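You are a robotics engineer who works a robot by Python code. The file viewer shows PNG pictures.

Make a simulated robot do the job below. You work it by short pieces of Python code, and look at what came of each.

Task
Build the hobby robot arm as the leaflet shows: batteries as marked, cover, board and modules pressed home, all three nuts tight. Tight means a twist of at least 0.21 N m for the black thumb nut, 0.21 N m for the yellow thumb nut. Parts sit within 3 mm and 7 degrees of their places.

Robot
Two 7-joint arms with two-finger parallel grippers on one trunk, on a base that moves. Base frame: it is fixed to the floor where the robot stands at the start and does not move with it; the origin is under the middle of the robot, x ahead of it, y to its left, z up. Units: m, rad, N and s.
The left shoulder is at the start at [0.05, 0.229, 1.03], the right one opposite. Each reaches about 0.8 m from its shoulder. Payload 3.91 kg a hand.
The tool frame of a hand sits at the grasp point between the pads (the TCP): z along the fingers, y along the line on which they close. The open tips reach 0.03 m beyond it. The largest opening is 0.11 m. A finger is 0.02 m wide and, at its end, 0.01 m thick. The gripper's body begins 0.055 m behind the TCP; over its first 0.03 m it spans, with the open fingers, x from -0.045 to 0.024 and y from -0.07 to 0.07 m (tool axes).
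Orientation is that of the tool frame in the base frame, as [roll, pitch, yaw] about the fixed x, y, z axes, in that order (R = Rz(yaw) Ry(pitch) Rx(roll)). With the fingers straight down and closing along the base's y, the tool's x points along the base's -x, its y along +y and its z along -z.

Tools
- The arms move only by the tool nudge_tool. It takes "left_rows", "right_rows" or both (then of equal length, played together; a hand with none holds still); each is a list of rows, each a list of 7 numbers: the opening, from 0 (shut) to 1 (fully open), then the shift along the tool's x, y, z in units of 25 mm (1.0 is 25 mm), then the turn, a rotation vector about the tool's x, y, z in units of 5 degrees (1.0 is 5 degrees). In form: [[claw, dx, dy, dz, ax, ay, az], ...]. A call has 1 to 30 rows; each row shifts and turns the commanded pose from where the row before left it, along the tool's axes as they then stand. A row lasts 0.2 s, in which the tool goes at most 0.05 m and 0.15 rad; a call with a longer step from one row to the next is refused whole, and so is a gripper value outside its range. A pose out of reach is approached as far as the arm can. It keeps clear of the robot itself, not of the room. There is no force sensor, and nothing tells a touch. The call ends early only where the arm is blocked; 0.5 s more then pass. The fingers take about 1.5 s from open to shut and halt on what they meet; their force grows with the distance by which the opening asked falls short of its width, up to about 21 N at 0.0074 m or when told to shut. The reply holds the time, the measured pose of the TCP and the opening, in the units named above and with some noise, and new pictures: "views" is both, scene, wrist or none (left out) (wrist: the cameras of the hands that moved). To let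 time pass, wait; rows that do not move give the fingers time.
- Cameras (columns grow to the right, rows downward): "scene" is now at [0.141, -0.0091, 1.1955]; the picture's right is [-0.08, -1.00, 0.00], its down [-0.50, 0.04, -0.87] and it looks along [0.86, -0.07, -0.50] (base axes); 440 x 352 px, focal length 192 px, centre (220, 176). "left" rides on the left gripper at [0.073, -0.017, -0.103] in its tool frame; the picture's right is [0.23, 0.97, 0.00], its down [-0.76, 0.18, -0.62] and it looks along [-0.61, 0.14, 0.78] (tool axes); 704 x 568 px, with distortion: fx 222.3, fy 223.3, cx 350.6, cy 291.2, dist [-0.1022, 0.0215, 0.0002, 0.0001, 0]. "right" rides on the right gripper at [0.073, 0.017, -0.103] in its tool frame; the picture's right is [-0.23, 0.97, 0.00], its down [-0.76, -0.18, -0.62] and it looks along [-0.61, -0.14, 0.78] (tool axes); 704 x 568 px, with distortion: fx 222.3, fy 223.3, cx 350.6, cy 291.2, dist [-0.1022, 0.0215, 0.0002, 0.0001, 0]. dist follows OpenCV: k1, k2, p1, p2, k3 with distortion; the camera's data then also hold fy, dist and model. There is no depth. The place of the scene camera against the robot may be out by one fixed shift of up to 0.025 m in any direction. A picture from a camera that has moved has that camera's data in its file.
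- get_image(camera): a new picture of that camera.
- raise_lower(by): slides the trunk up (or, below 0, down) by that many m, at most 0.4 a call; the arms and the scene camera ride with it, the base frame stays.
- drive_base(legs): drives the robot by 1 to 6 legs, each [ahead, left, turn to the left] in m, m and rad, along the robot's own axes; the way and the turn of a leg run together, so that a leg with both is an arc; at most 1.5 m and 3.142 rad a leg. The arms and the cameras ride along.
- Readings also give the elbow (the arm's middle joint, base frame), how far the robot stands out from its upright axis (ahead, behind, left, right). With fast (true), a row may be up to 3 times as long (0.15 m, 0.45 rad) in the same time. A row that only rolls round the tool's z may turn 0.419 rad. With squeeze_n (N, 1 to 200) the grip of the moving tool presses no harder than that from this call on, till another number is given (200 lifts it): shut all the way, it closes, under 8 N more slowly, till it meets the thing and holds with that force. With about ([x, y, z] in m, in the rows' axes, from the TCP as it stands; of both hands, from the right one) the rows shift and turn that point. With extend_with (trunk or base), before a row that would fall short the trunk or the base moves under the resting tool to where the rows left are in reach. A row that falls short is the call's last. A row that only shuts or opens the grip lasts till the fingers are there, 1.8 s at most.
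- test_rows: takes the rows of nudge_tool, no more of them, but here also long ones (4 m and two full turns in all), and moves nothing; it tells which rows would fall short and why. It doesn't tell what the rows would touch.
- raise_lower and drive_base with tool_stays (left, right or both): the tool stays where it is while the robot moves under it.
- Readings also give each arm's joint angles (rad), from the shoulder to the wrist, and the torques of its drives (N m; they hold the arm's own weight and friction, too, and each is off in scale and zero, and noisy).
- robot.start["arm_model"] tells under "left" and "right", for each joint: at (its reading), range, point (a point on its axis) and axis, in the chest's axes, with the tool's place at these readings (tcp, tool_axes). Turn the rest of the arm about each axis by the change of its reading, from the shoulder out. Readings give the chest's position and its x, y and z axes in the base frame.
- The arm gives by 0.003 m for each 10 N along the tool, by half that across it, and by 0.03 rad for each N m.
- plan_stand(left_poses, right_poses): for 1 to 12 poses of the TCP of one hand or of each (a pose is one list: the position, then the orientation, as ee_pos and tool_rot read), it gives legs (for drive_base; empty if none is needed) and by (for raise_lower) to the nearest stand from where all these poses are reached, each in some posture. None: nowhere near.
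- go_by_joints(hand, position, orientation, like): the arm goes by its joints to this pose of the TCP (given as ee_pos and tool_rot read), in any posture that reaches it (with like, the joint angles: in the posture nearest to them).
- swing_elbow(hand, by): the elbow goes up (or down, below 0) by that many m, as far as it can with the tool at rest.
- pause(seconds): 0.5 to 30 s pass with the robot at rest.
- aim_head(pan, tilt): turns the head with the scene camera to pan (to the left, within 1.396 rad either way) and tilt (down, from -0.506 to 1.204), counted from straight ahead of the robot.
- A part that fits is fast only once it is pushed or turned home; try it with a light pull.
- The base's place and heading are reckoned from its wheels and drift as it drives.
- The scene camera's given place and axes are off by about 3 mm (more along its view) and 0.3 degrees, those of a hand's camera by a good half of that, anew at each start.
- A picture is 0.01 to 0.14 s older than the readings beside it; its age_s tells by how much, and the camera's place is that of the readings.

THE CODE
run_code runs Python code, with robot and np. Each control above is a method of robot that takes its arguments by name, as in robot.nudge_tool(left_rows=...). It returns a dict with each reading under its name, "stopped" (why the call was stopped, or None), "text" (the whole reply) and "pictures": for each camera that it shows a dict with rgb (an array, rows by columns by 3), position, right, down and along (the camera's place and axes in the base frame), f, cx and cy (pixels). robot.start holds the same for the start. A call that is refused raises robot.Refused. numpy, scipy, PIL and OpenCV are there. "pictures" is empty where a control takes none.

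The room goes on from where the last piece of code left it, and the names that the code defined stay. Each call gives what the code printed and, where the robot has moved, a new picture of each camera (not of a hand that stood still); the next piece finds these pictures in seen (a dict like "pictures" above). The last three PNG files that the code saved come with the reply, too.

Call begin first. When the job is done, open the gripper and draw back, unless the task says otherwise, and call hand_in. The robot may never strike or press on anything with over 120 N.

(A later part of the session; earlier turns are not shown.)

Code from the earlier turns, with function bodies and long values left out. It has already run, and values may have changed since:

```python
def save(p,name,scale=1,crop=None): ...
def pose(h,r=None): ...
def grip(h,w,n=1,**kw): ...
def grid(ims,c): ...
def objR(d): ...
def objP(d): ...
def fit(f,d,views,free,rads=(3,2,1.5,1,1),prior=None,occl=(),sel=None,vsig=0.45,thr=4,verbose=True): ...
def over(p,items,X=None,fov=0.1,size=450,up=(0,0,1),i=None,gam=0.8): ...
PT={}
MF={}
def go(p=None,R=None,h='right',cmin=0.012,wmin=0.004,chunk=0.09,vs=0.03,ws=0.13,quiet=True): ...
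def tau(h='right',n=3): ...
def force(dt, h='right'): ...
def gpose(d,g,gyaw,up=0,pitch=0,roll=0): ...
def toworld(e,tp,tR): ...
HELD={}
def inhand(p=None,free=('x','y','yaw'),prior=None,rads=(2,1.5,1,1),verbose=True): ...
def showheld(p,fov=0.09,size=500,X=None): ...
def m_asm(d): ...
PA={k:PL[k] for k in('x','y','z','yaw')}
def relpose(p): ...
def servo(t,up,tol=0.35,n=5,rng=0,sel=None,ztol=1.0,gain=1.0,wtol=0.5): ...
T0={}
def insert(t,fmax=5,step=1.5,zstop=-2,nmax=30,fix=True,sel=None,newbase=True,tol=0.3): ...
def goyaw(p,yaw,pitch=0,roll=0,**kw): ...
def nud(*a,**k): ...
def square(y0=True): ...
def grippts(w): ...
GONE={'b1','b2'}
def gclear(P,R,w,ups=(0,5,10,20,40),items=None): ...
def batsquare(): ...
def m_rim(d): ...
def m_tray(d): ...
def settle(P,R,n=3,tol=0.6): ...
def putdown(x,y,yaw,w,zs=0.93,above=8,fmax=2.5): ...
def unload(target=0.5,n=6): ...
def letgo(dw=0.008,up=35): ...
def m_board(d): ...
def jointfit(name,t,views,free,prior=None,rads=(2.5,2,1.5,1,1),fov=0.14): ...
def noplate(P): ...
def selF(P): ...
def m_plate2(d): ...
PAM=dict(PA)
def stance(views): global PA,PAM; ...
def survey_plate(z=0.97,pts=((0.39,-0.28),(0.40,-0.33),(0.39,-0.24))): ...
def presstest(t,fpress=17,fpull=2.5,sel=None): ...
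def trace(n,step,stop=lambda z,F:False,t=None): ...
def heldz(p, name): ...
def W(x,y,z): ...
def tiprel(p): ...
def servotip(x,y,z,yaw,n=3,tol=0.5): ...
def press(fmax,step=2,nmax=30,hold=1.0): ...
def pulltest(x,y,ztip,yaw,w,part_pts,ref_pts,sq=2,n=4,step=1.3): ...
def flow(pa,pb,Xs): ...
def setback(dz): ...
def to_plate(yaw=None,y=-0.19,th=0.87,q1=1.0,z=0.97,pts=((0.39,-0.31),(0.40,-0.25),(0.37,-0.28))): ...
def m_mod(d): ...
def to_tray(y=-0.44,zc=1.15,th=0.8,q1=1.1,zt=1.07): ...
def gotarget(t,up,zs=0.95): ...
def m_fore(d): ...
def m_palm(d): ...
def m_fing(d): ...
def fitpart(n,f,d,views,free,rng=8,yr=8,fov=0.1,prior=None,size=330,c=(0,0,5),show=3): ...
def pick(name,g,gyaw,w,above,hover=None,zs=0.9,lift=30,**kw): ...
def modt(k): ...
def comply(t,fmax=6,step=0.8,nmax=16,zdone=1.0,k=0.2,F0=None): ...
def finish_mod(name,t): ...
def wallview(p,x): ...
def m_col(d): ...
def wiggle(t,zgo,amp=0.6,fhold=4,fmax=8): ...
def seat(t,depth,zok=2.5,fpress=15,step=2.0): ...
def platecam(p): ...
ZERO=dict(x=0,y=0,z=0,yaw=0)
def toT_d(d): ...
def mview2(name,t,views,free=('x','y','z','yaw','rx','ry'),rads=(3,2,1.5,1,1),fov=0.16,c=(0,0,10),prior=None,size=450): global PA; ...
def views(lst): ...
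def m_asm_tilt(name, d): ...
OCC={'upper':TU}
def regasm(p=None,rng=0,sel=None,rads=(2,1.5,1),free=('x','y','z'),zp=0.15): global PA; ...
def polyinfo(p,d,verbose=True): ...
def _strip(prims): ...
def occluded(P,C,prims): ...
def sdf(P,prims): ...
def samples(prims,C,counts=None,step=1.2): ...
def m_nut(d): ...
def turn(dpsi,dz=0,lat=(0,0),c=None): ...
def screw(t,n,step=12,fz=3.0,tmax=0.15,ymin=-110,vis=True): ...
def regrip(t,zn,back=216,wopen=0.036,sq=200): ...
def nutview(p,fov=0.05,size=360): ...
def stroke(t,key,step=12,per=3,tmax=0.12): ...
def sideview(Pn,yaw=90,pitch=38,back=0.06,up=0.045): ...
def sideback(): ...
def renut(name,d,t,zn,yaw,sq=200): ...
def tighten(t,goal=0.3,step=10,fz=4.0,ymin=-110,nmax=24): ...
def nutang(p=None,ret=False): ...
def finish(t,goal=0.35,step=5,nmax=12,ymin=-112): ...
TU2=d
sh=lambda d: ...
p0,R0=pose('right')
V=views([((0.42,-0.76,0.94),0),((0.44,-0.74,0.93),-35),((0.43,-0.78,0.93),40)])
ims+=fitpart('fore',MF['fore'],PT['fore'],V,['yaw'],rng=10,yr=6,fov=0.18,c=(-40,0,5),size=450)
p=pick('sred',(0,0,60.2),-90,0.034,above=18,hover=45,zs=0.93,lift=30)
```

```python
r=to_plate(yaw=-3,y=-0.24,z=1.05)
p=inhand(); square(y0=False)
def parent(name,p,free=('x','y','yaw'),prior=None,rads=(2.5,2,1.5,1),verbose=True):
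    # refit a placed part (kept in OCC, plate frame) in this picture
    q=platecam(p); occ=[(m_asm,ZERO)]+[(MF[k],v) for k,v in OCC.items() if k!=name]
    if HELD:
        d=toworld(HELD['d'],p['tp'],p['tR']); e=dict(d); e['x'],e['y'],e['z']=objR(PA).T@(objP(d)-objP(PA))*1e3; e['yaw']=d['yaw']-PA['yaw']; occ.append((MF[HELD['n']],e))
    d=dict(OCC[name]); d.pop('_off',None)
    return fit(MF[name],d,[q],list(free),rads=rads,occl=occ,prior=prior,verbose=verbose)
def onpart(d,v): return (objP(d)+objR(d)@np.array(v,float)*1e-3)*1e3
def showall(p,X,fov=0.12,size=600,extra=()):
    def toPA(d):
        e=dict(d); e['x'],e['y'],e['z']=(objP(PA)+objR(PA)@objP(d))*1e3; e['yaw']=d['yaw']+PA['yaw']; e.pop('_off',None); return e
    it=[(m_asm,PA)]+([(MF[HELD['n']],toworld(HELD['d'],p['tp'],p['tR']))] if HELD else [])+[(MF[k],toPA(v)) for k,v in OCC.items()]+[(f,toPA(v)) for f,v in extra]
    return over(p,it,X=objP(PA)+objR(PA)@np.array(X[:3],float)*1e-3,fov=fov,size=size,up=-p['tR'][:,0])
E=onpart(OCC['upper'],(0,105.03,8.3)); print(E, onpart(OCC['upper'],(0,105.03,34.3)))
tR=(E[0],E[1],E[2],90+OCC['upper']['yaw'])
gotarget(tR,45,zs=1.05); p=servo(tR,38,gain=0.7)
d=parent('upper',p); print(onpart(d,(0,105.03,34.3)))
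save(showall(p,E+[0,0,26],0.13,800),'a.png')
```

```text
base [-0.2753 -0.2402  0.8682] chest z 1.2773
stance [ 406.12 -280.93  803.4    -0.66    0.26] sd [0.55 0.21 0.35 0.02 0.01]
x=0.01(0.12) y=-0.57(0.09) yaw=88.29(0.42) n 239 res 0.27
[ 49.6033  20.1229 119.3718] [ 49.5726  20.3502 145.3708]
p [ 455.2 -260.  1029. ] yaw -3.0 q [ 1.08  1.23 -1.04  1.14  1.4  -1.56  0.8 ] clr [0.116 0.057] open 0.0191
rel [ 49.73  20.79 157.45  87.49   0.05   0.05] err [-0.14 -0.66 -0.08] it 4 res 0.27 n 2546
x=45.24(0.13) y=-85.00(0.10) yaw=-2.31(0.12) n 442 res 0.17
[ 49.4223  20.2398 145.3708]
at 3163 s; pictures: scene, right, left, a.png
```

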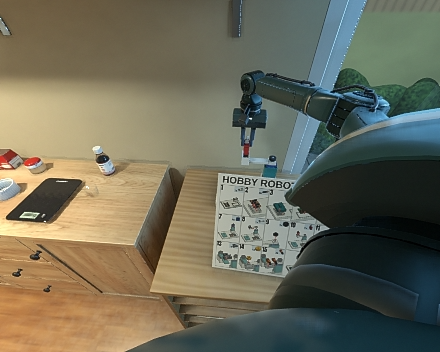

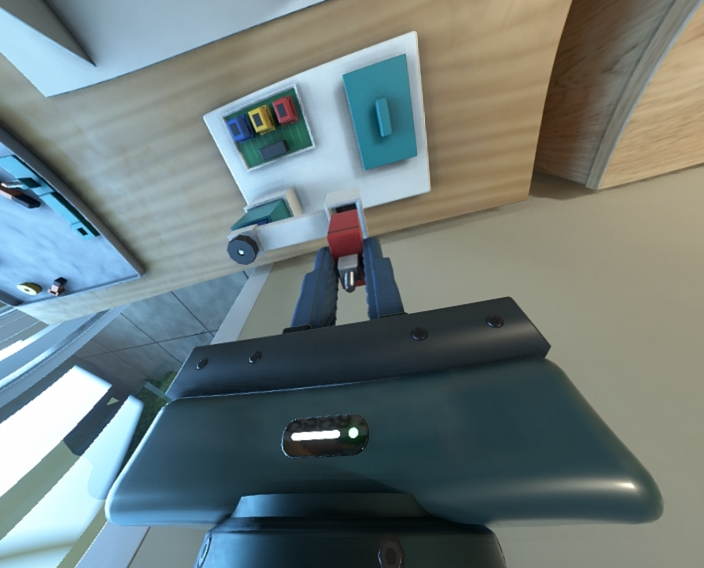

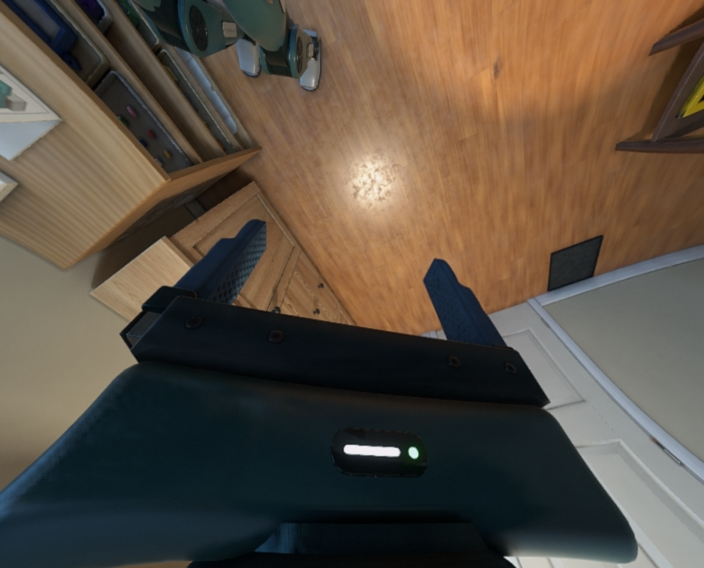

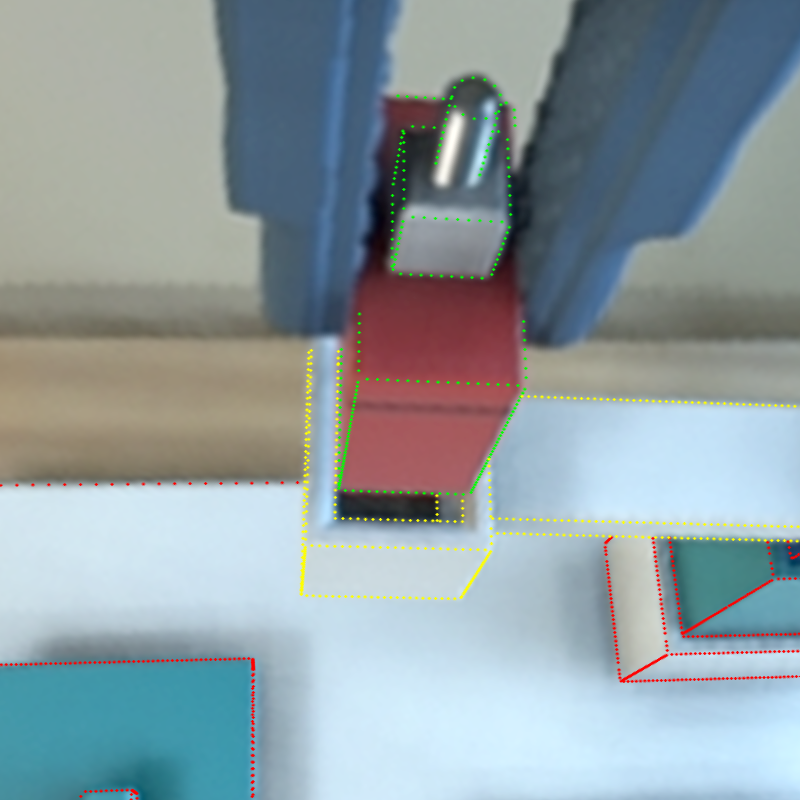

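```python
p=inhand(free=('x','y'))
tR=(49.45,20.15,E[2],87.6)
p=servo(tR,30,gain=0.7)
p=insert(tR,fmax=3.5,step=1.1,zstop=19)
save(showall(p,E+[0,0,26],0.13,800),'a.png')
```

```text
x=-0.12(0.12) y=-0.19(0.08) n 215 res 0.27
rel [ 49.74  20.26 149.19  87.56   0.07   0.03] err [-0.29 -0.11  0.18] it 3 res 0.31 n 2539
z28.6(0.4,0.0)F-0.5 z26.6(-0.3,-0.4)F-0.6 z24.7(-0.1,0.1)F-0.5 z24.0(0.0,0.2)F-0.2 z23.8(0.0,0.2)F-0.5 z22.5(-0.0,0.3)F-0.6 z21.2(0.0,0.3)F-0.5 z20.4(0.0,0.4)F-0.8 z18.8(0.0,0.4)F-0.6
F [-0.8 -0.3  0.6] M [ 0.02 -0.15 -0.01] rel [ 49.48  20.57 138.22  87.52   0.06   0.13] open 0.0191
at 3182 s; pictures: scene, right, a.png
```

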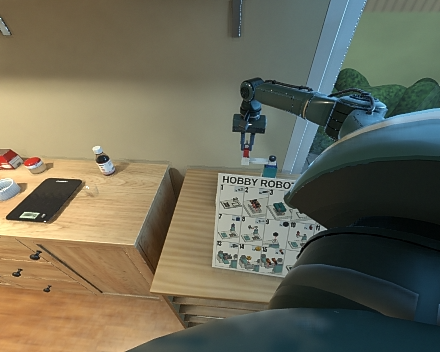

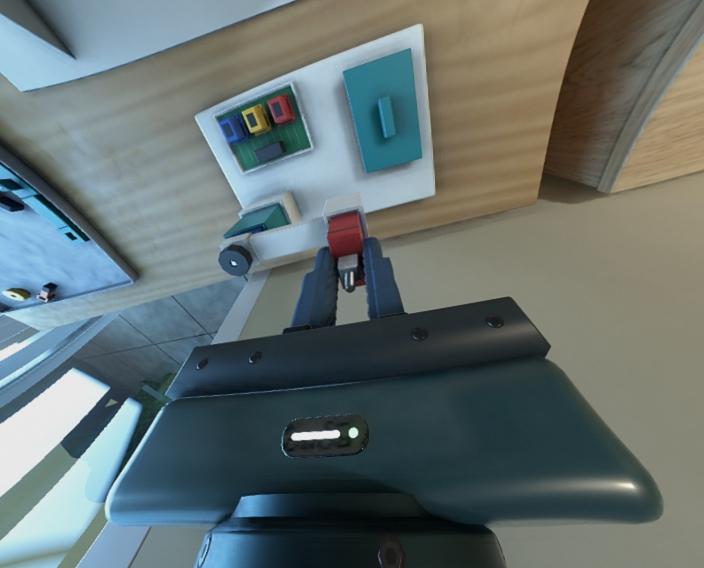

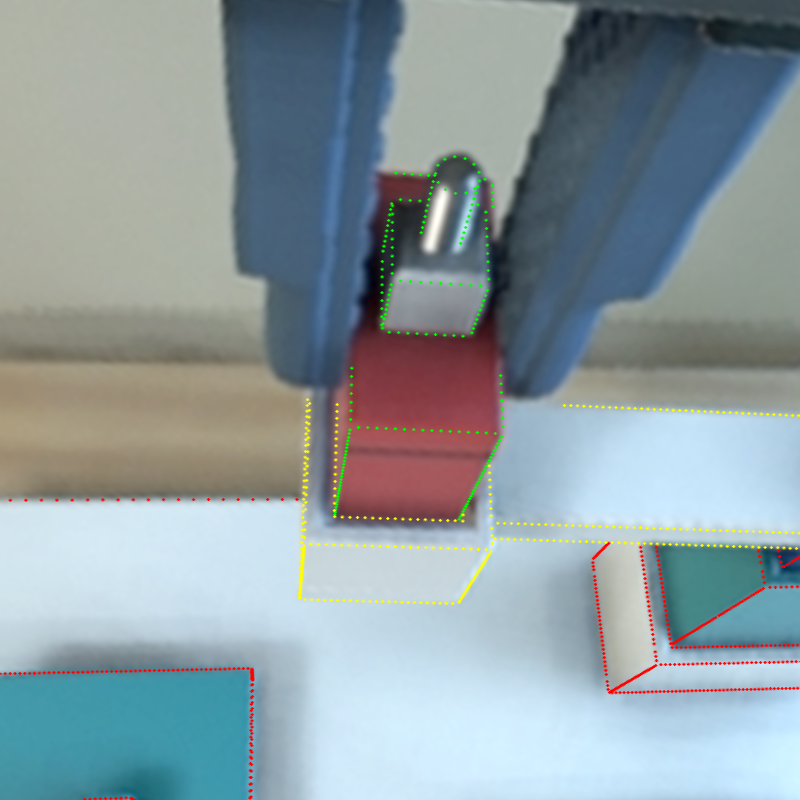

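```python
p=comply(tR,fmax=6,step=1.8,nmax=18,zdone=1.5,k=0.15)
d=parent('upper',p,free=('x','y','yaw','rx')); print(np.round(relpose(p),2))
save(showall(p,E+[0,0,26],0.13,800),'a.png')
```

```text
z17.2(-0.0,0.3)F(-0.4,-0.2,-0.7) z15.0(-0.1,0.2)F(-0.5,-0.4,-0.7) z13.6(-0.1,0.3)F(-0.8,-0.4,-0.6) z12.8(-0.1,0.2)F(-0.3,-0.4,-0.5) z10.5(-0.2,0.4)F(-0.7,-0.7,-0.6) z7.7(-0.3,0.2)F(-0.7,-0.7,-0.4) z6.7(-0.3,0.4)F(-0.7,-0.7,-0.5) z4.6(-0.2,0.2)F(-0.7,-0.8,-0.6) z3.1(-0.3,0.3)F(-0.5,-0.8,-0.4) z0.6(-0.3,0.2)F(-1.1,-1.0,-0.4) z-0.8(-0.2,0.3)F(-1.3,-1.0,-0.0) z-1.2(-0.4,0.9)F(-0.6,-1.4,2.4) z-2.2(0.0,1.2)F(0.2,-1.1,4.3)
x=45.13(0.12) y=-84.27(0.25) yaw=-2.78(0.17) rx=-1.53(0.42) n 393 res 0.18
[ 49.45  21.36 117.13  87.61   0.32   0.06]
at 3209 s; pictures: scene, right, a.png
```

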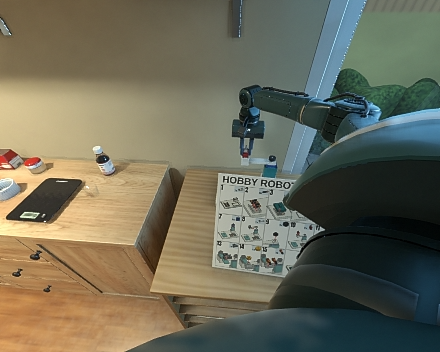

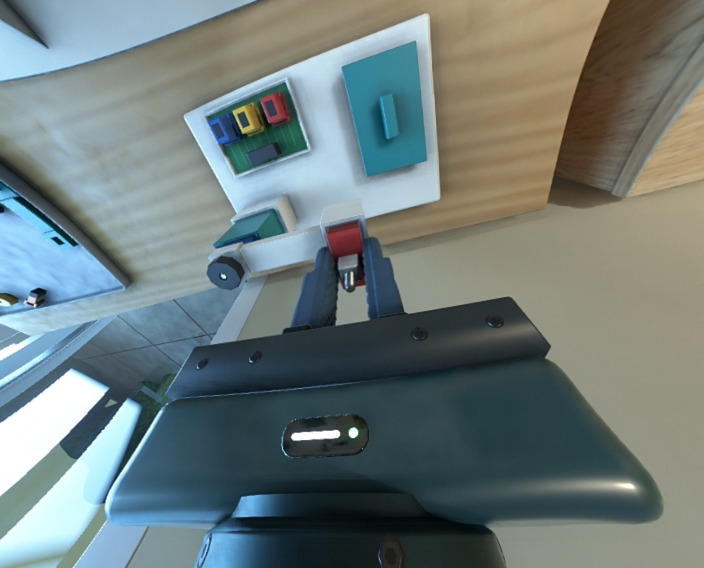

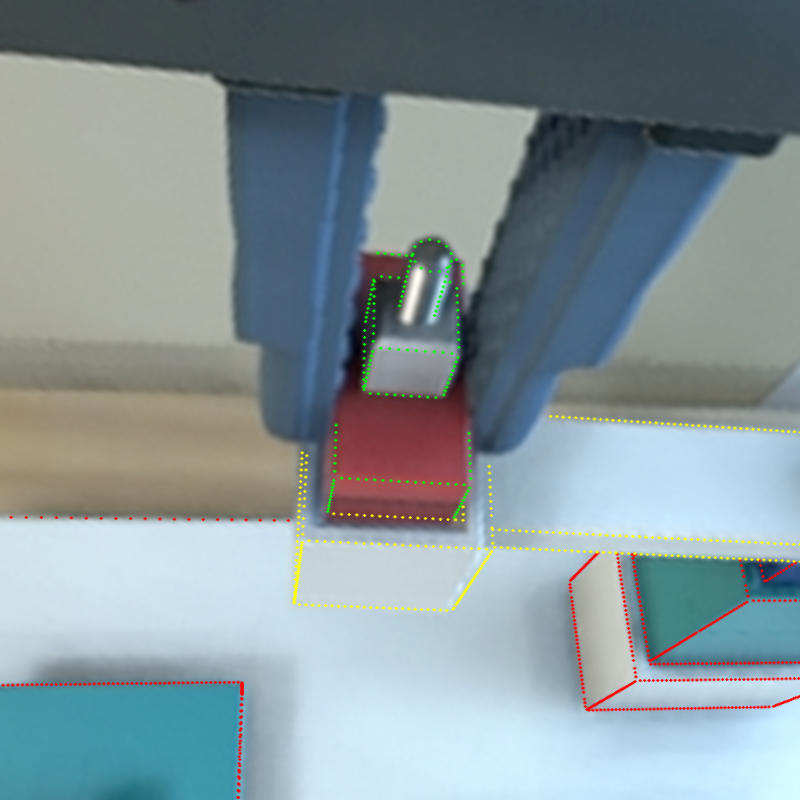

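```python
def probe(t,dzs,fstop=(10,-2.5),par=None,lat=True):
    for dz in dzs:
        F,M=force(tau(n=2)-T0['t'])
        l=-np.clip(np.where(np.abs(F[:2])>1.5,F[:2]*0.15,0),-0.5,0.5) if lat else np.zeros(2)
        nud((l[0],l[1],dz)); p=regasm(); rp=relpose(p); F,M=force(tau(n=3)-T0['t']); s=''
        if par:
            d=parent(par,p,free=('x','y','yaw','rx','ry'),prior=dict(x=1,y=1,yaw=2,rx=2,ry=1),verbose=False); s=f" {par} x{d['x']:.1f} y{d['y']:.1f} yaw{d['yaw']:.1f} rx{d['rx']:.1f} ry{d['ry']:.1f}"
        print(f'e({rp[0]-t[0]:.1f},{rp[1]-t[1]:.1f},{rp[2]-t[2]:.1f}) F({F[0]:.1f},{F[1]:.1f},{-F[2]:.1f}) plate {PA["x"]:.1f},{PA["y"]:.1f} res {PA["_res"]:.2f}'+s)
        if (dz<0 and -F[2]>fstop[0]) or (dz>0 and -F[2]<fstop[1]): break
    return p
p=probe(tR,[-1.2]*6,fstop=(9.5,-2.5),par='upper'); a=showall(p,E+[0,-30,26],0.2,700)
p=probe(tR,[1.5]*4+[1.0]*8,fstop=(9.5,-2.5),par='upper'); b=showall(p,E+[0,-30,26],0.2,700)
save(grid([a,b],2),'a.png')
```

```text
e(-0.2,1.9,-2.9) F(-1.2,-2.5,5.4) plate 404.9,-279.3 res 0.30 upper x45.2 y-84.0 yaw-2.6 rx-2.1 ry0.5
e(-0.2,2.0,-3.2) F(-0.4,-2.1,6.7) plate 404.8,-279.3 res 0.30 upper x45.2 y-83.8 yaw-2.4 rx-1.9 ry0.6
e(-0.2,2.5,-3.2) F(-0.6,-2.4,7.9) plate 405.2,-279.0 res 0.33 upper x45.3 y-83.3 yaw-2.2 rx-1.5 ry0.5
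e(-0.3,3.0,-4.6) F(-0.5,-2.4,9.2) plate 405.2,-279.6 res 0.31 upper x44.4 y-86.0 yaw-3.2 rx-2.8 ry2.6
e(-0.3,3.1,-4.8) F(-0.4,-3.2,10.0) plate 405.2,-279.5 res 0.30 upper x44.4 y-85.6 yaw-2.8 rx-2.1 ry2.8
e(-0.1,3.0,-4.8) F(-0.4,-2.2,8.5) plate 406.7,-278.9 res 0.28 upper x44.4 y-84.5 yaw-2.1 rx-0.6 ry3.1
e(0.4,2.7,-4.3) F(0.7,-1.4,6.1) plate 405.8,-279.1 res 0.29 upper x45.2 y-83.3 yaw-2.4 rx-1.9 ry0.8
e(0.3,2.6,-4.2) F(-0.9,-2.1,5.5) plate 405.6,-279.1 res 0.28 upper x45.1 y-83.6 yaw-2.6 rx-2.1 ry0.7
e(0.1,2.5,-3.7) F(-1.3,-0.9,2.5) plate 405.8,-279.2 res 0.29 upper x45.1 y-83.7 yaw-2.5 rx-1.9 ry0.6
e(0.3,2.1,-2.8) F(0.4,0.7,0.8) plate 405.6,-279.7 res 0.28 upper x45.2 y-84.2 yaw-2.7 rx-1.7 ry0.6
e(0.3,2.5,-2.2) F(-0.3,2.0,-0.0) plate 405.2,-279.8 res 0.32 upper x45.5 y-83.8 yaw-2.7 rx-1.7 ry0.5
e(0.4,2.2,-1.3) F(-0.6,2.0,-1.5) plate 405.6,-279.0 res 0.33 upper x45.7 y-84.1 yaw-2.7 rx-1.5 ry0.6
e(0.3,2.0,-0.6) F(-1.0,0.3,-1.0) plate 405.8,-280.1 res 0.32 upper x45.5 y-84.3 yaw-2.8 rx-1.6 ry0.6
e(0.2,1.6,-0.1) F(-0.4,0.3,-1.0) plate 406.2,-279.6 res 0.31 upper x45.3 y-84.6 yaw-2.7 rx-1.3 ry0.7
e(0.3,1.8,1.2) F(-0.3,1.7,-1.1) plate 405.2,-279.0 res 0.31 upper x45.4 y-84.5 yaw-2.8 rx-1.4 ry0.6
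e(0.5,2.1,2.8) F(-1.0,1.5,-1.5) plate 406.0,-280.0 res 0.34 upper x45.6 y-84.2 yaw-2.6 rx-1.1 ry0.6
e(0.4,2.0,3.9) F(-0.6,0.1,-0.9) plate 405.8,-279.3 res 0.32 upper x45.6 y-84.4 yaw-2.6 rx-1.1 ry0.7
at 3252 s; pictures: scene, right, a.png
```

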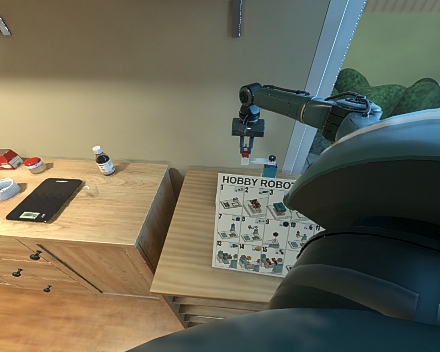

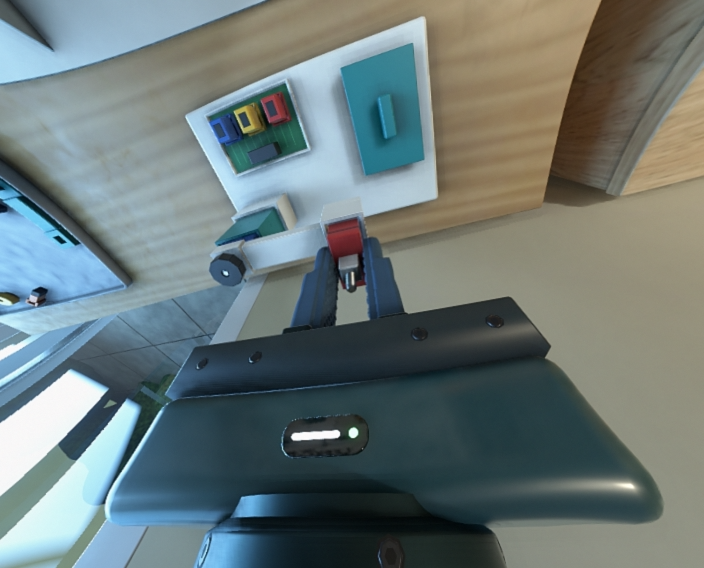

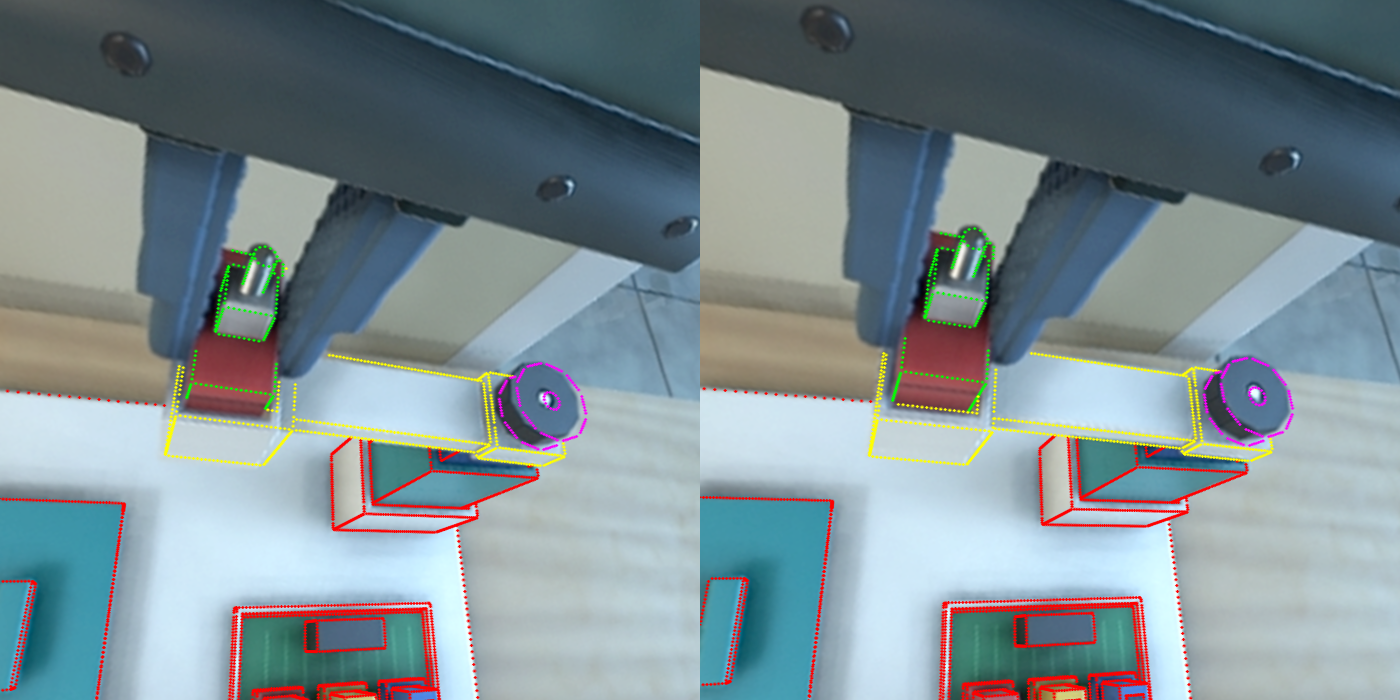

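```python
nud((0,-0.8,-1.5))
p=comply(tR,fmax=3,step=1.0,nmax=12,zdone=-0.5,k=0.2)
letgo(dw=0.012,up=45)
V=views([(W(45,-30,240),-45),(W(35,20,235),0),(W(45,0,235),50),(W(45,-10,240),90)])
def mview3(name,V,free,prior=None,rads=(3,2,1.5,1,1),fov=0.16,c=(0,0,10),size=450,d=None,f=None):
    global PA
    f=f or MF[name]; d=dict(OCC[name] if d is None else d); d.pop('_off',None); qs=[]
    oth=[(MF[k],v) for k,v in OCC.items() if k!=name]
    for p in V:
        PA=fit(m_asm,{k:PAM[k] for k in('x','y','z','yaw')},[p],['x','y','z'],rads=(2,1.5,1),occl=[(g,toT_d(v)) for g,v in oth+[(f,d)]],prior=dict(z=.15),verbose=False); qs.append(platecam(p))
    print(name,end=' on plate: '); d=fit(f,d,qs,list(free),rads=rads,occl=[(m_asm,ZERO)]+oth,vsig=0.15,prior=prior); d.pop('_off',None); OCC[name]=d
    return [over(q,[(m_asm,ZERO),(f,d)]+oth,X=objP(d)+objR(d)@np.array(c)*1e-3,fov=fov,size=size,up=(0,0,1)) for q in qs]
OCC['sred']=dict(sh(PT['sred']),x=49.6,y=20.6,z=118.2,yaw=87.5,rx=0,ry=0)
ALL=('x','y','z','yaw','rx','ry')
ims=mview3('upper',V,ALL,c=(0,60,15),fov=0.18)
ims=mview3('sred',V,ALL,c=(0,0,35),fov=0.11)
U=OCC['upper']; print('servo in upper frame',objR(U).T@(objP(OCC['sred'])-objP(U))*1e3)
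save(grid(ims,2),'a.png')
```

```text
z0.9(0.2,1.6)F(-0.5,-0.2,-0.5) z-0.1(0.2,0.9)F(-1.1,-1.6,-0.5) z-0.9(0.1,1.5)F(-0.7,-0.1,-0.7) z-1.7(-0.1,1.6)F(-1.2,-1.3,0.3) z-2.0(0.2,2.1)F(-0.7,-1.5,1.6) z-2.8(0.3,2.2)F(0.5,-1.0,3.1)
F at release [-1.7 -1.3 -0.7]
upper on plate: x=44.94(0.11) y=-83.86(0.10) z=112.72(0.27) yaw=-2.10(0.07) rx=-1.27(0.19) ry=0.75(0.24) n 1725 res 0.23
sred on plate: x=49.18(0.32) y=20.39(0.28) z=118.62(0.32) yaw=87.77(0.30) rx=-0.68(0.36) ry=2.52(0.31) n 747 res 0.3
servo in upper frame [  0.3358 104.1847   8.2173]
at 3279 s; pictures: scene, right, a.png
```

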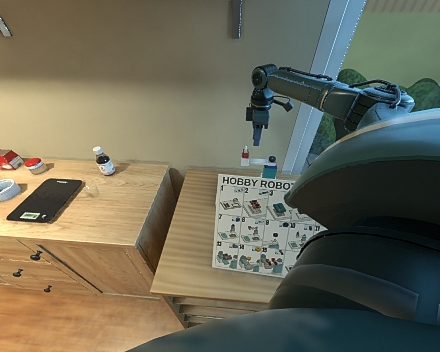

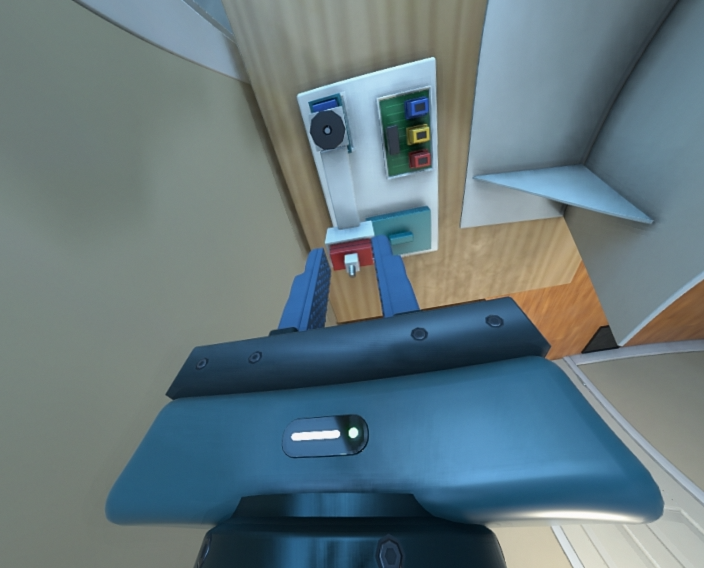

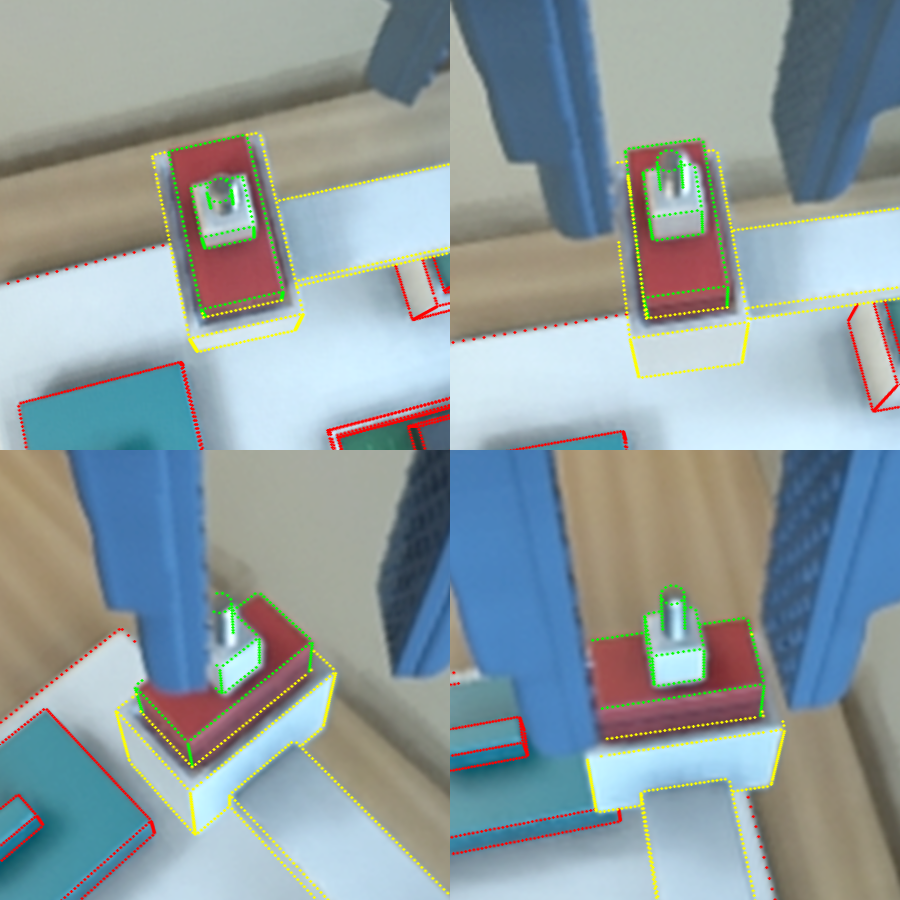

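```python
p0,R0=pose('right'); go([p0[0],p0[1],1.08],R0); goyaw([0.42,-0.32,1.09],40)
to_tray(th=0.8,zt=1.09)
grip('right',0.05)
V=views([((0.36,-0.75,0.92),20),((0.34,-0.76,0.92),85),((0.36,-0.78,0.92),50)])
ims=fitpart('fore',MF['fore'],PT['fore'],V,['yaw'],rng=10,yr=6,fov=0.18,c=(-40,0,5),size=450)
ims+=fitpart('fB',MF['fB'],PT['fB'],V,['yaw'],rng=10,yr=6,fov=0.1,c=(-20,0,5),size=450)
save(grid(ims,3),'a.png'); print(sh(PT['fore'])); print(sh(PT['fB']))
print(gclear(*gpose(PT['fore'],(-75,0,40.8),90),0.024))
```

```text
base [-0.2745 -0.4382  0.7958] chest z 1.2765
fore: x=380.68(0.57) y=-720.00(0.58) yaw=-3.32(0.09) n 1081 res 0.25
fB: x=285.65(0.47) y=-774.54(0.47) yaw=-156.59(0.20) n 859 res 0.21
{'x': 380.68, 'y': -720.0, 'z': 783.3, 'yaw': -3.32, 'w': 27.91, 'i': 12.49, 'h': 12.58, 'p0': 59.18, 'p1': 104.71, 'bw': 22.9, 'bh': 8.63, 'pw': 28.82, 'ph': 8.05, 'L': 75.24, 's': 11.63, 'sh': 11.63, 'st': 14.48}
{'x': 285.65, 'y': -774.54, 'z': 783.3, 'yaw': -156.59, 'w': 15.44, 'i': 8.54, 'h': 13.03, 'p0': 29.87, 'p1': 45.18, 'bw': 9.81, 'bh': 12.89, 'pw': 10.97, 'ph': 14.46}
{'fore': 2.2, 'floor': 10.8}
at 3297 s; pictures: scene, right, left, a.png
```

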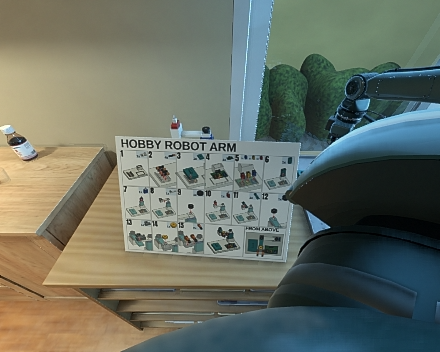

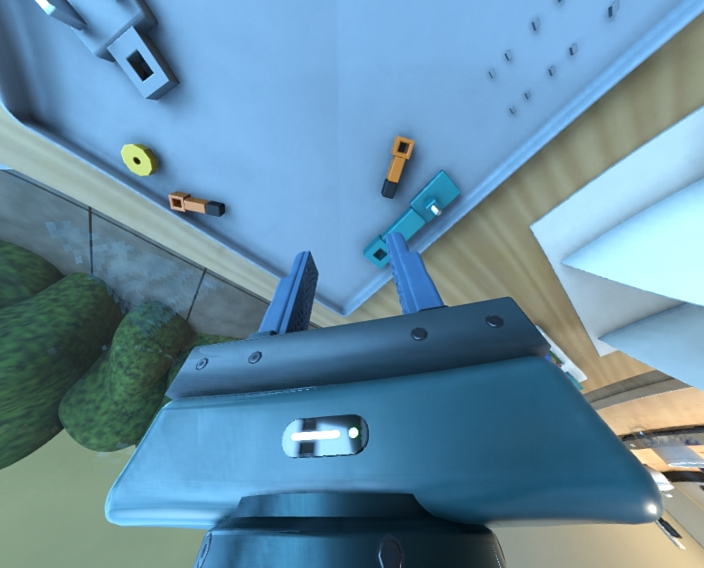

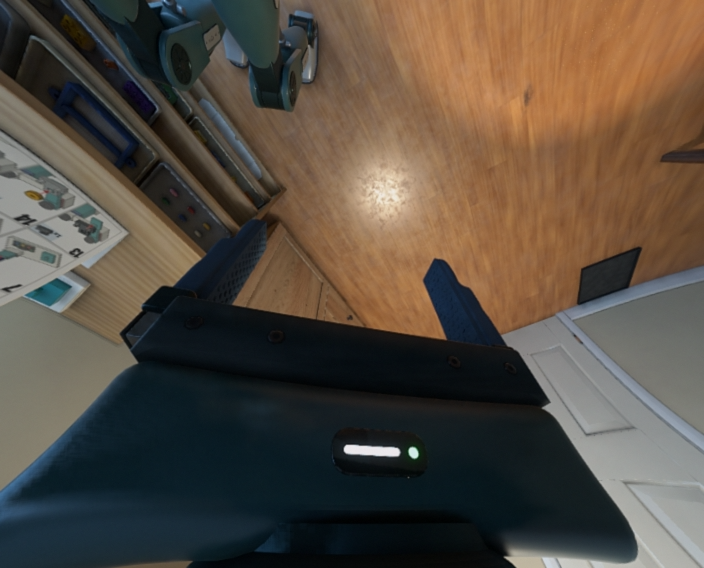

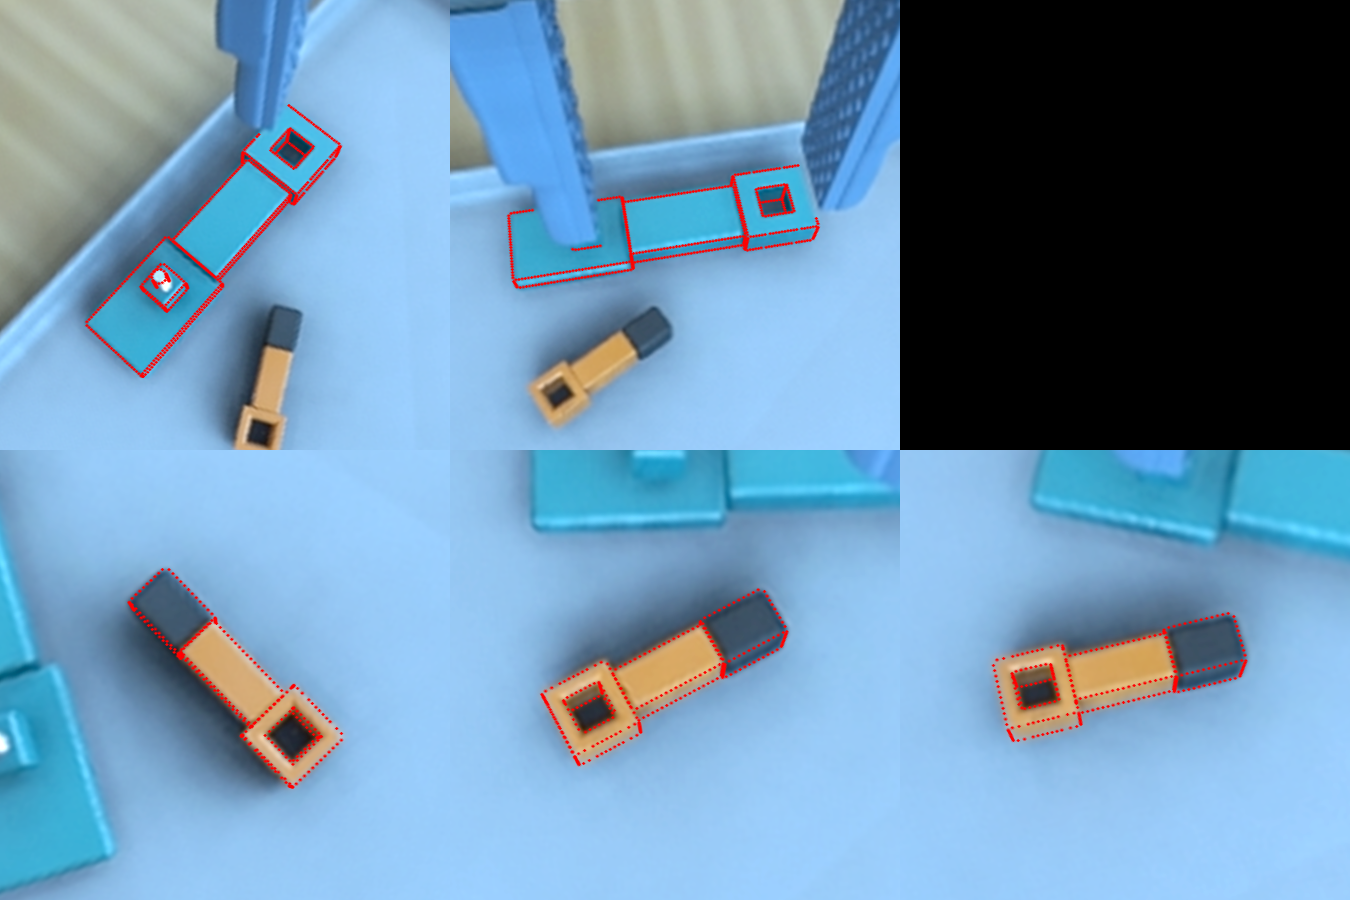

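```python
p=pick('fore',(-75.2,0,40.8),90,0.026,above=14,hover=40,zs=0.9,lift=30)
print(sh(HELD['d']))
p=inhand(free=('x','y','yaw','rx','ry'),prior=dict(rx=2,ry=3))
a=showheld(p,fov=0.2,size=600,X=np.array([0,-0.03,-0.035])); save(a,'a.png')
```

```text
clear {'fore': 2.2, 'floor': 10.8}
p [ 306.6 -717.1  864.6] yaw 86.7 q [ 1.08  1.97 -1.61  1.74  1.7  -1.05 -0.98] clr [0.102 0.181] open 0.0263
fore at [ 380.8 -718.8  783.3   -3.2] left err [-0.1  1.9  0.2] [-0.4 -0.1  0.1] res 0.21 n 566 it 0
fore at [ 381.  -717.9  783.4   -3.1] left err [ 0.2 -0.4 -0.5] [ 0.1 -0.1  0.2] res 0.25 n 538 it 1
down [(4, -0.7), (7, -1.4), (10, -1.3), (13, -0.1)] F [-1.5 -0.4  0.1]
fore at [ 381.6 -719.   783.3   -2.2] left err [-0.1 -0.8 -1. ] [-0.2  0.2  0.2] res 0.22 n 504 it 2
opening 0.0111 in hand {'x': -0.28, 'y': -75.38, 'z': -41.92, 'yaw': -89.49, 'rx': -0.15, 'ry': -0.01}
x=-0.28(0.09) y=-75.37(0.08) yaw=-89.41(0.09) n 464 res 0.23
{'x': -0.28, 'y': -75.37, 'z': -41.92, 'yaw': -89.41, 'w': 27.91, 'i': 12.49, 'h': 12.58, 'p0': 59.18, 'p1': 104.71, 'bw': 22.9, 'bh': 8.63, 'pw': 28.82, 'ph': 8.05, 'L': 75.24, 's': 11.63, 'sh': 11.63, 'st': 14.48, 'ry': -0.01, 'rx': -0.15}
x=-0.19(0.11) y=-75.27(0.10) yaw=-89.26(0.15) rx=0.53(0.46) ry=0.49(0.28) n 457 res 0.21
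at 3315 s; pictures: scene, right, a.png
```

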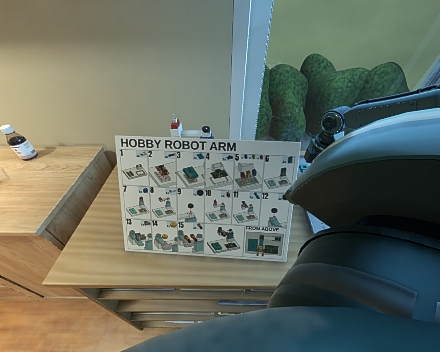

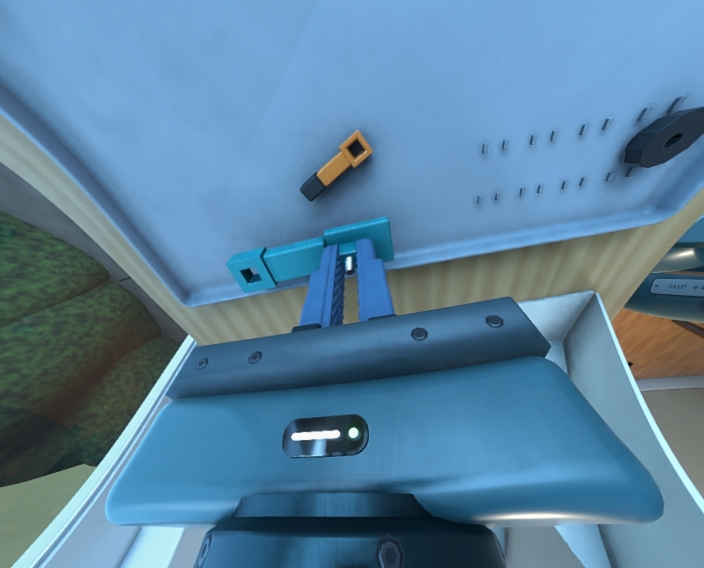

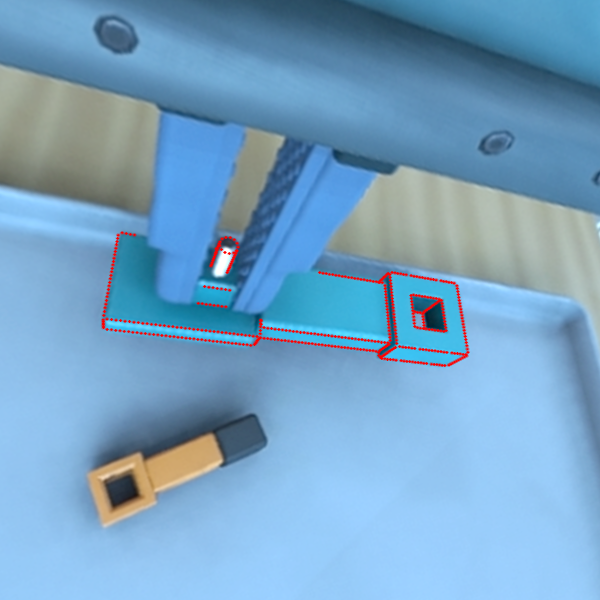

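```python
HELD['d'].update(rx=0,ry=0)
putdown(400,-830,-3,0.028,zs=0.89)
GONE.discard('fore')
p0,R0=pose('right'); go([p0[0],p0[1],0.90],R0); grip('right',0.05)
V=views([((0.39,-0.83,0.90),45),((0.39,-0.83,0.90),0)])
ims=fitpart('fore',MF['fore'],PT['fore'],V,['yaw'],rng=5,yr=4,fov=0.18,c=(-40,0,5),size=450,show=2)
save(grid(ims,2),'a.png')
print(gclear(*gpose(PT['fore'],(-26,0,31.5),0),0.036))
```

```text
clear {'floor': 11.9}
down [(2, 0.4), (3, -1.1), (4, 0.1), (5, 0.1), (6, -0.6), (7, 1.0), (8, 1.2), (9, 2.4), (10, 6.2)] F [ 0.6 -0.1 -6.2]
put at z 783.9121137736064
fore: x=408.38(0.57) y=-830.90(0.57) yaw=-3.69(0.08) n 956 res 0.32
{'fore': 4.5, 'floor': 1.5}
at 3339 s; pictures: scene, right, a.png
```

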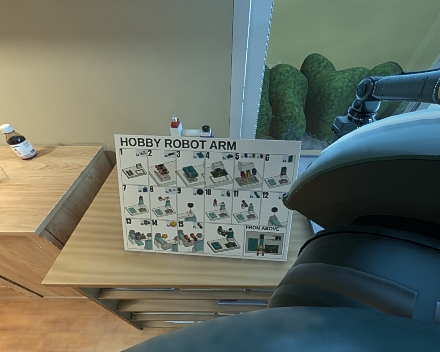

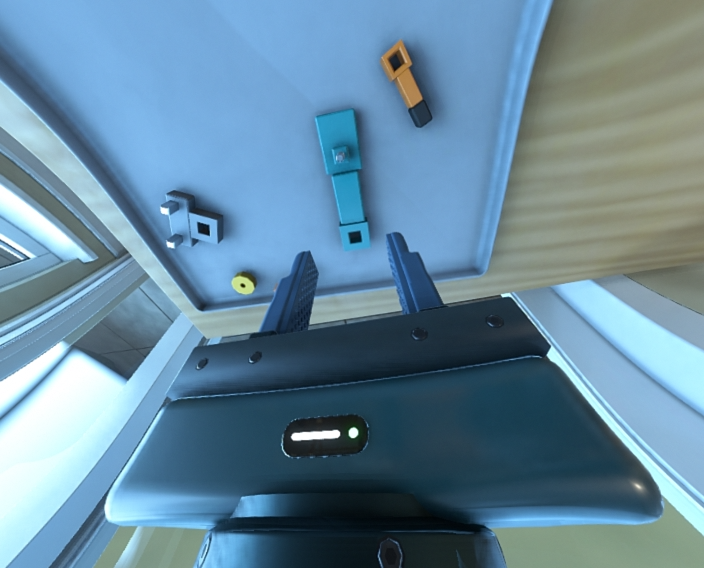

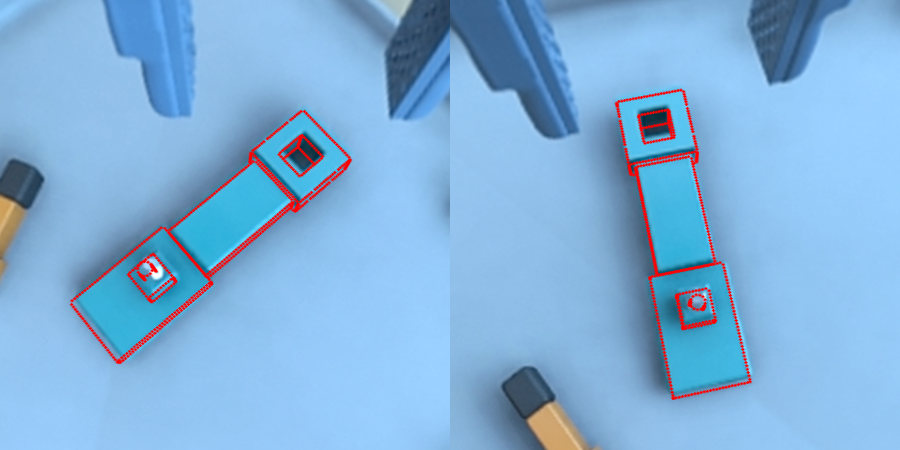

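```python
ims=fitpart('fB',MF['fB'],PT['fB'],V,['yaw'],rng=10,yr=6,fov=0.1,c=(-20,0,5),size=450,show=2)
p=pick('fore',(-1,0,32.2),0,0.044,above=14,hover=35,zs=0.89,lift=30)
print(sh(HELD['d']))
p=inhand(free=('x','y','yaw','rx','ry'),prior=dict(rx=2,ry=3))
a=showheld(p,fov=0.16,size=700,X=np.array([-0.04,0,-0.035])); save(a,'a.png')
```

```text
fB: x=286.04(0.57) y=-774.05(0.59) yaw=-156.79(0.20) n 589 res 0.22
clear {'fore': 8.0, 'floor': 2.2}
p [ 409.9 -830.6  850.2] yaw -3.7 q [ 0.96  1.69 -1.58  0.92  2.04 -1.13 -0.02] clr [0.15  0.101] open 0.0441
fore at [ 411.  -831.2  783.2   -3.9] left err [ 0.9 -0.   0.8] [-0.1 -0.1 -0.2] res 0.27 n 564 it 0
fore at [ 410.2 -831.5  783.3   -3.7] left err [0.3 0.1 0.6] [-0.2  0.4  0.5] res 0.31 n 549 it 3
down [(4, 0.0), (7, 0.7), (10, 0.9), (13, 0.8)] F [ 0.2 -0.8 -0.8]
fore at [ 411.  -831.4  783.6   -3.7] left err [-0.7  0.3 -0.8] [-0.2 -0.1  0. ] res 0.42 n 539 it 2
opening 0.0269 in hand {'x': 0.19, 'y': 0.03, 'z': -33.01, 'yaw': -0.07, 'rx': -0.2, 'ry': -0.09}
x=0.23(0.05) y=0.01(0.09) yaw=-0.05(0.07) n 512 res 0.26
{'x': 0.23, 'y': 0.01, 'z': -33.01, 'yaw': -0.05, 'w': 27.91, 'i': 12.49, 'h': 12.58, 'p0': 59.18, 'p1': 104.71, 'bw': 22.9, 'bh': 8.63, 'pw': 28.82, 'ph': 8.05, 'L': 75.24, 's': 11.63, 'sh': 11.63, 'st': 14.48, 'ry': -0.09, 'rx': -0.2}
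x=0.31(0.04) y=-0.06(0.10) yaw=-0.07(0.07) rx=-1.56(0.35) ry=0.26(0.12) n 517 res 0.21
at 3359 s; pictures: scene, right, a.png
```

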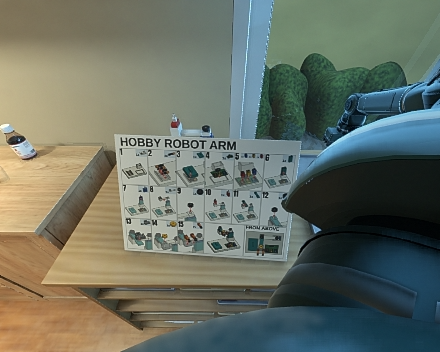

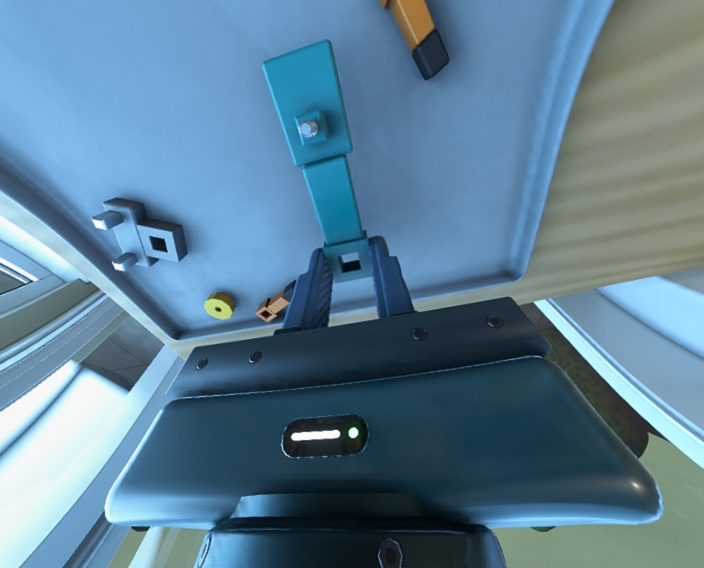

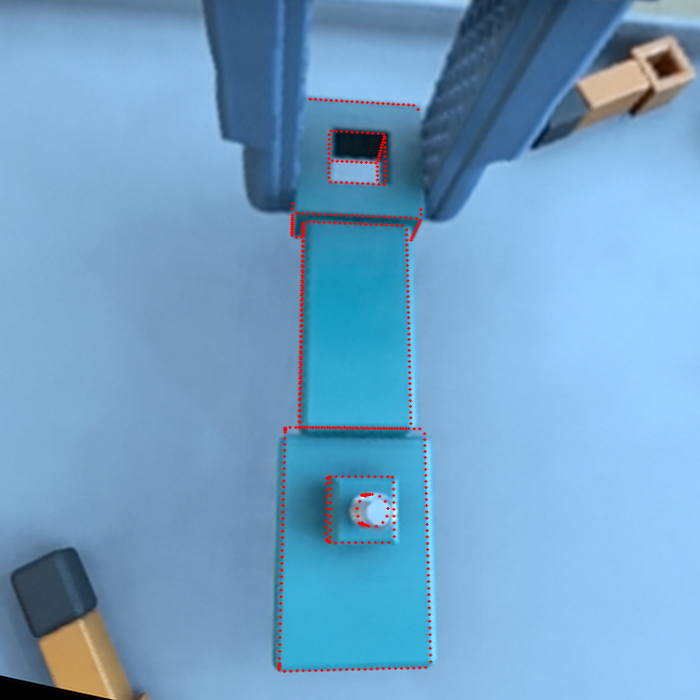

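```python
HELD['d'].update(rx=0)
r=to_plate(yaw=-3,y=-0.24,z=1.065,pts=((0.42,-0.31),(0.43,-0.24),(0.41,-0.28)))
p=inhand(free=('x','y','yaw','ry'),prior=dict(ry=3))
SR=OCC['sred']; B=onpart(SR,(0,0,41.12)); print(B,onpart(SR,(0,0,54)),onpart(SR,(0,0,67.6)))
tF=(B[0],B[1]+0.3,B[2],SR['yaw']-90)
gotarget(tF,50,zs=1.065); p=servo(tF,36,gain=0.7)
d=parent('sred',p); print(onpart(d,(0,0,41.12)),onpart(d,(0,0,54)))
save(showall(p,B+[0,0,20],0.13,800),'a.png')
```

```text
base [-0.2736 -0.2437  0.8696] chest z 1.2791
stance [ 406.46 -284.37  803.69   -0.77    0.26] sd [0.17 0.42 0.19 0.06 0.04]
x=0.35(0.04) y=0.06(0.09) yaw=-0.03(0.08) ry=0.34(0.12) n 473 res 0.26
[ 48.7565  22.2212 159.6933] [ 48.6251  22.7934 172.56  ] [ 48.4864  23.3977 186.1458]
p [ 454.2 -256.  1046.7] yaw -2.5 q [ 1.09  1.24 -1.03  1.18  1.4  -1.58  0.82] clr [0.125 0.059] open 0.0269
rel [ 48.76  22.66 195.49  -2.16  -0.16   0.17] err [-0.01 -0.14  0.2 ] it 3 res 0.26 n 1944
Traceback (most recent call last):
  File "code151", line 7, in <module>
    d=parent('sred',p); print(onpart(d,(0,0,41.12)),onpart(d,(0,0,54)))
  File "code142", line 9, in parent
    return fit(MF[name],d,[q],list(free),rads=rads,occl=occ,prior=prior,verbose=verbose)
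  File "code33", line 106, in fit
    r0=res(x); J=np.stack([(res(x+1e-2*np.eye(len(x))[j])-r0)/1e-2 for j in range(len(x))],1); dx=np.zeros(len(x))
  File "code33", line 103, in res
    return np.concatenate(o)
           ~~~~~~~~~~~~~~^^^
ValueError: need at least one array to concatenate
at 3379 s; pictures: scene, right, left
```

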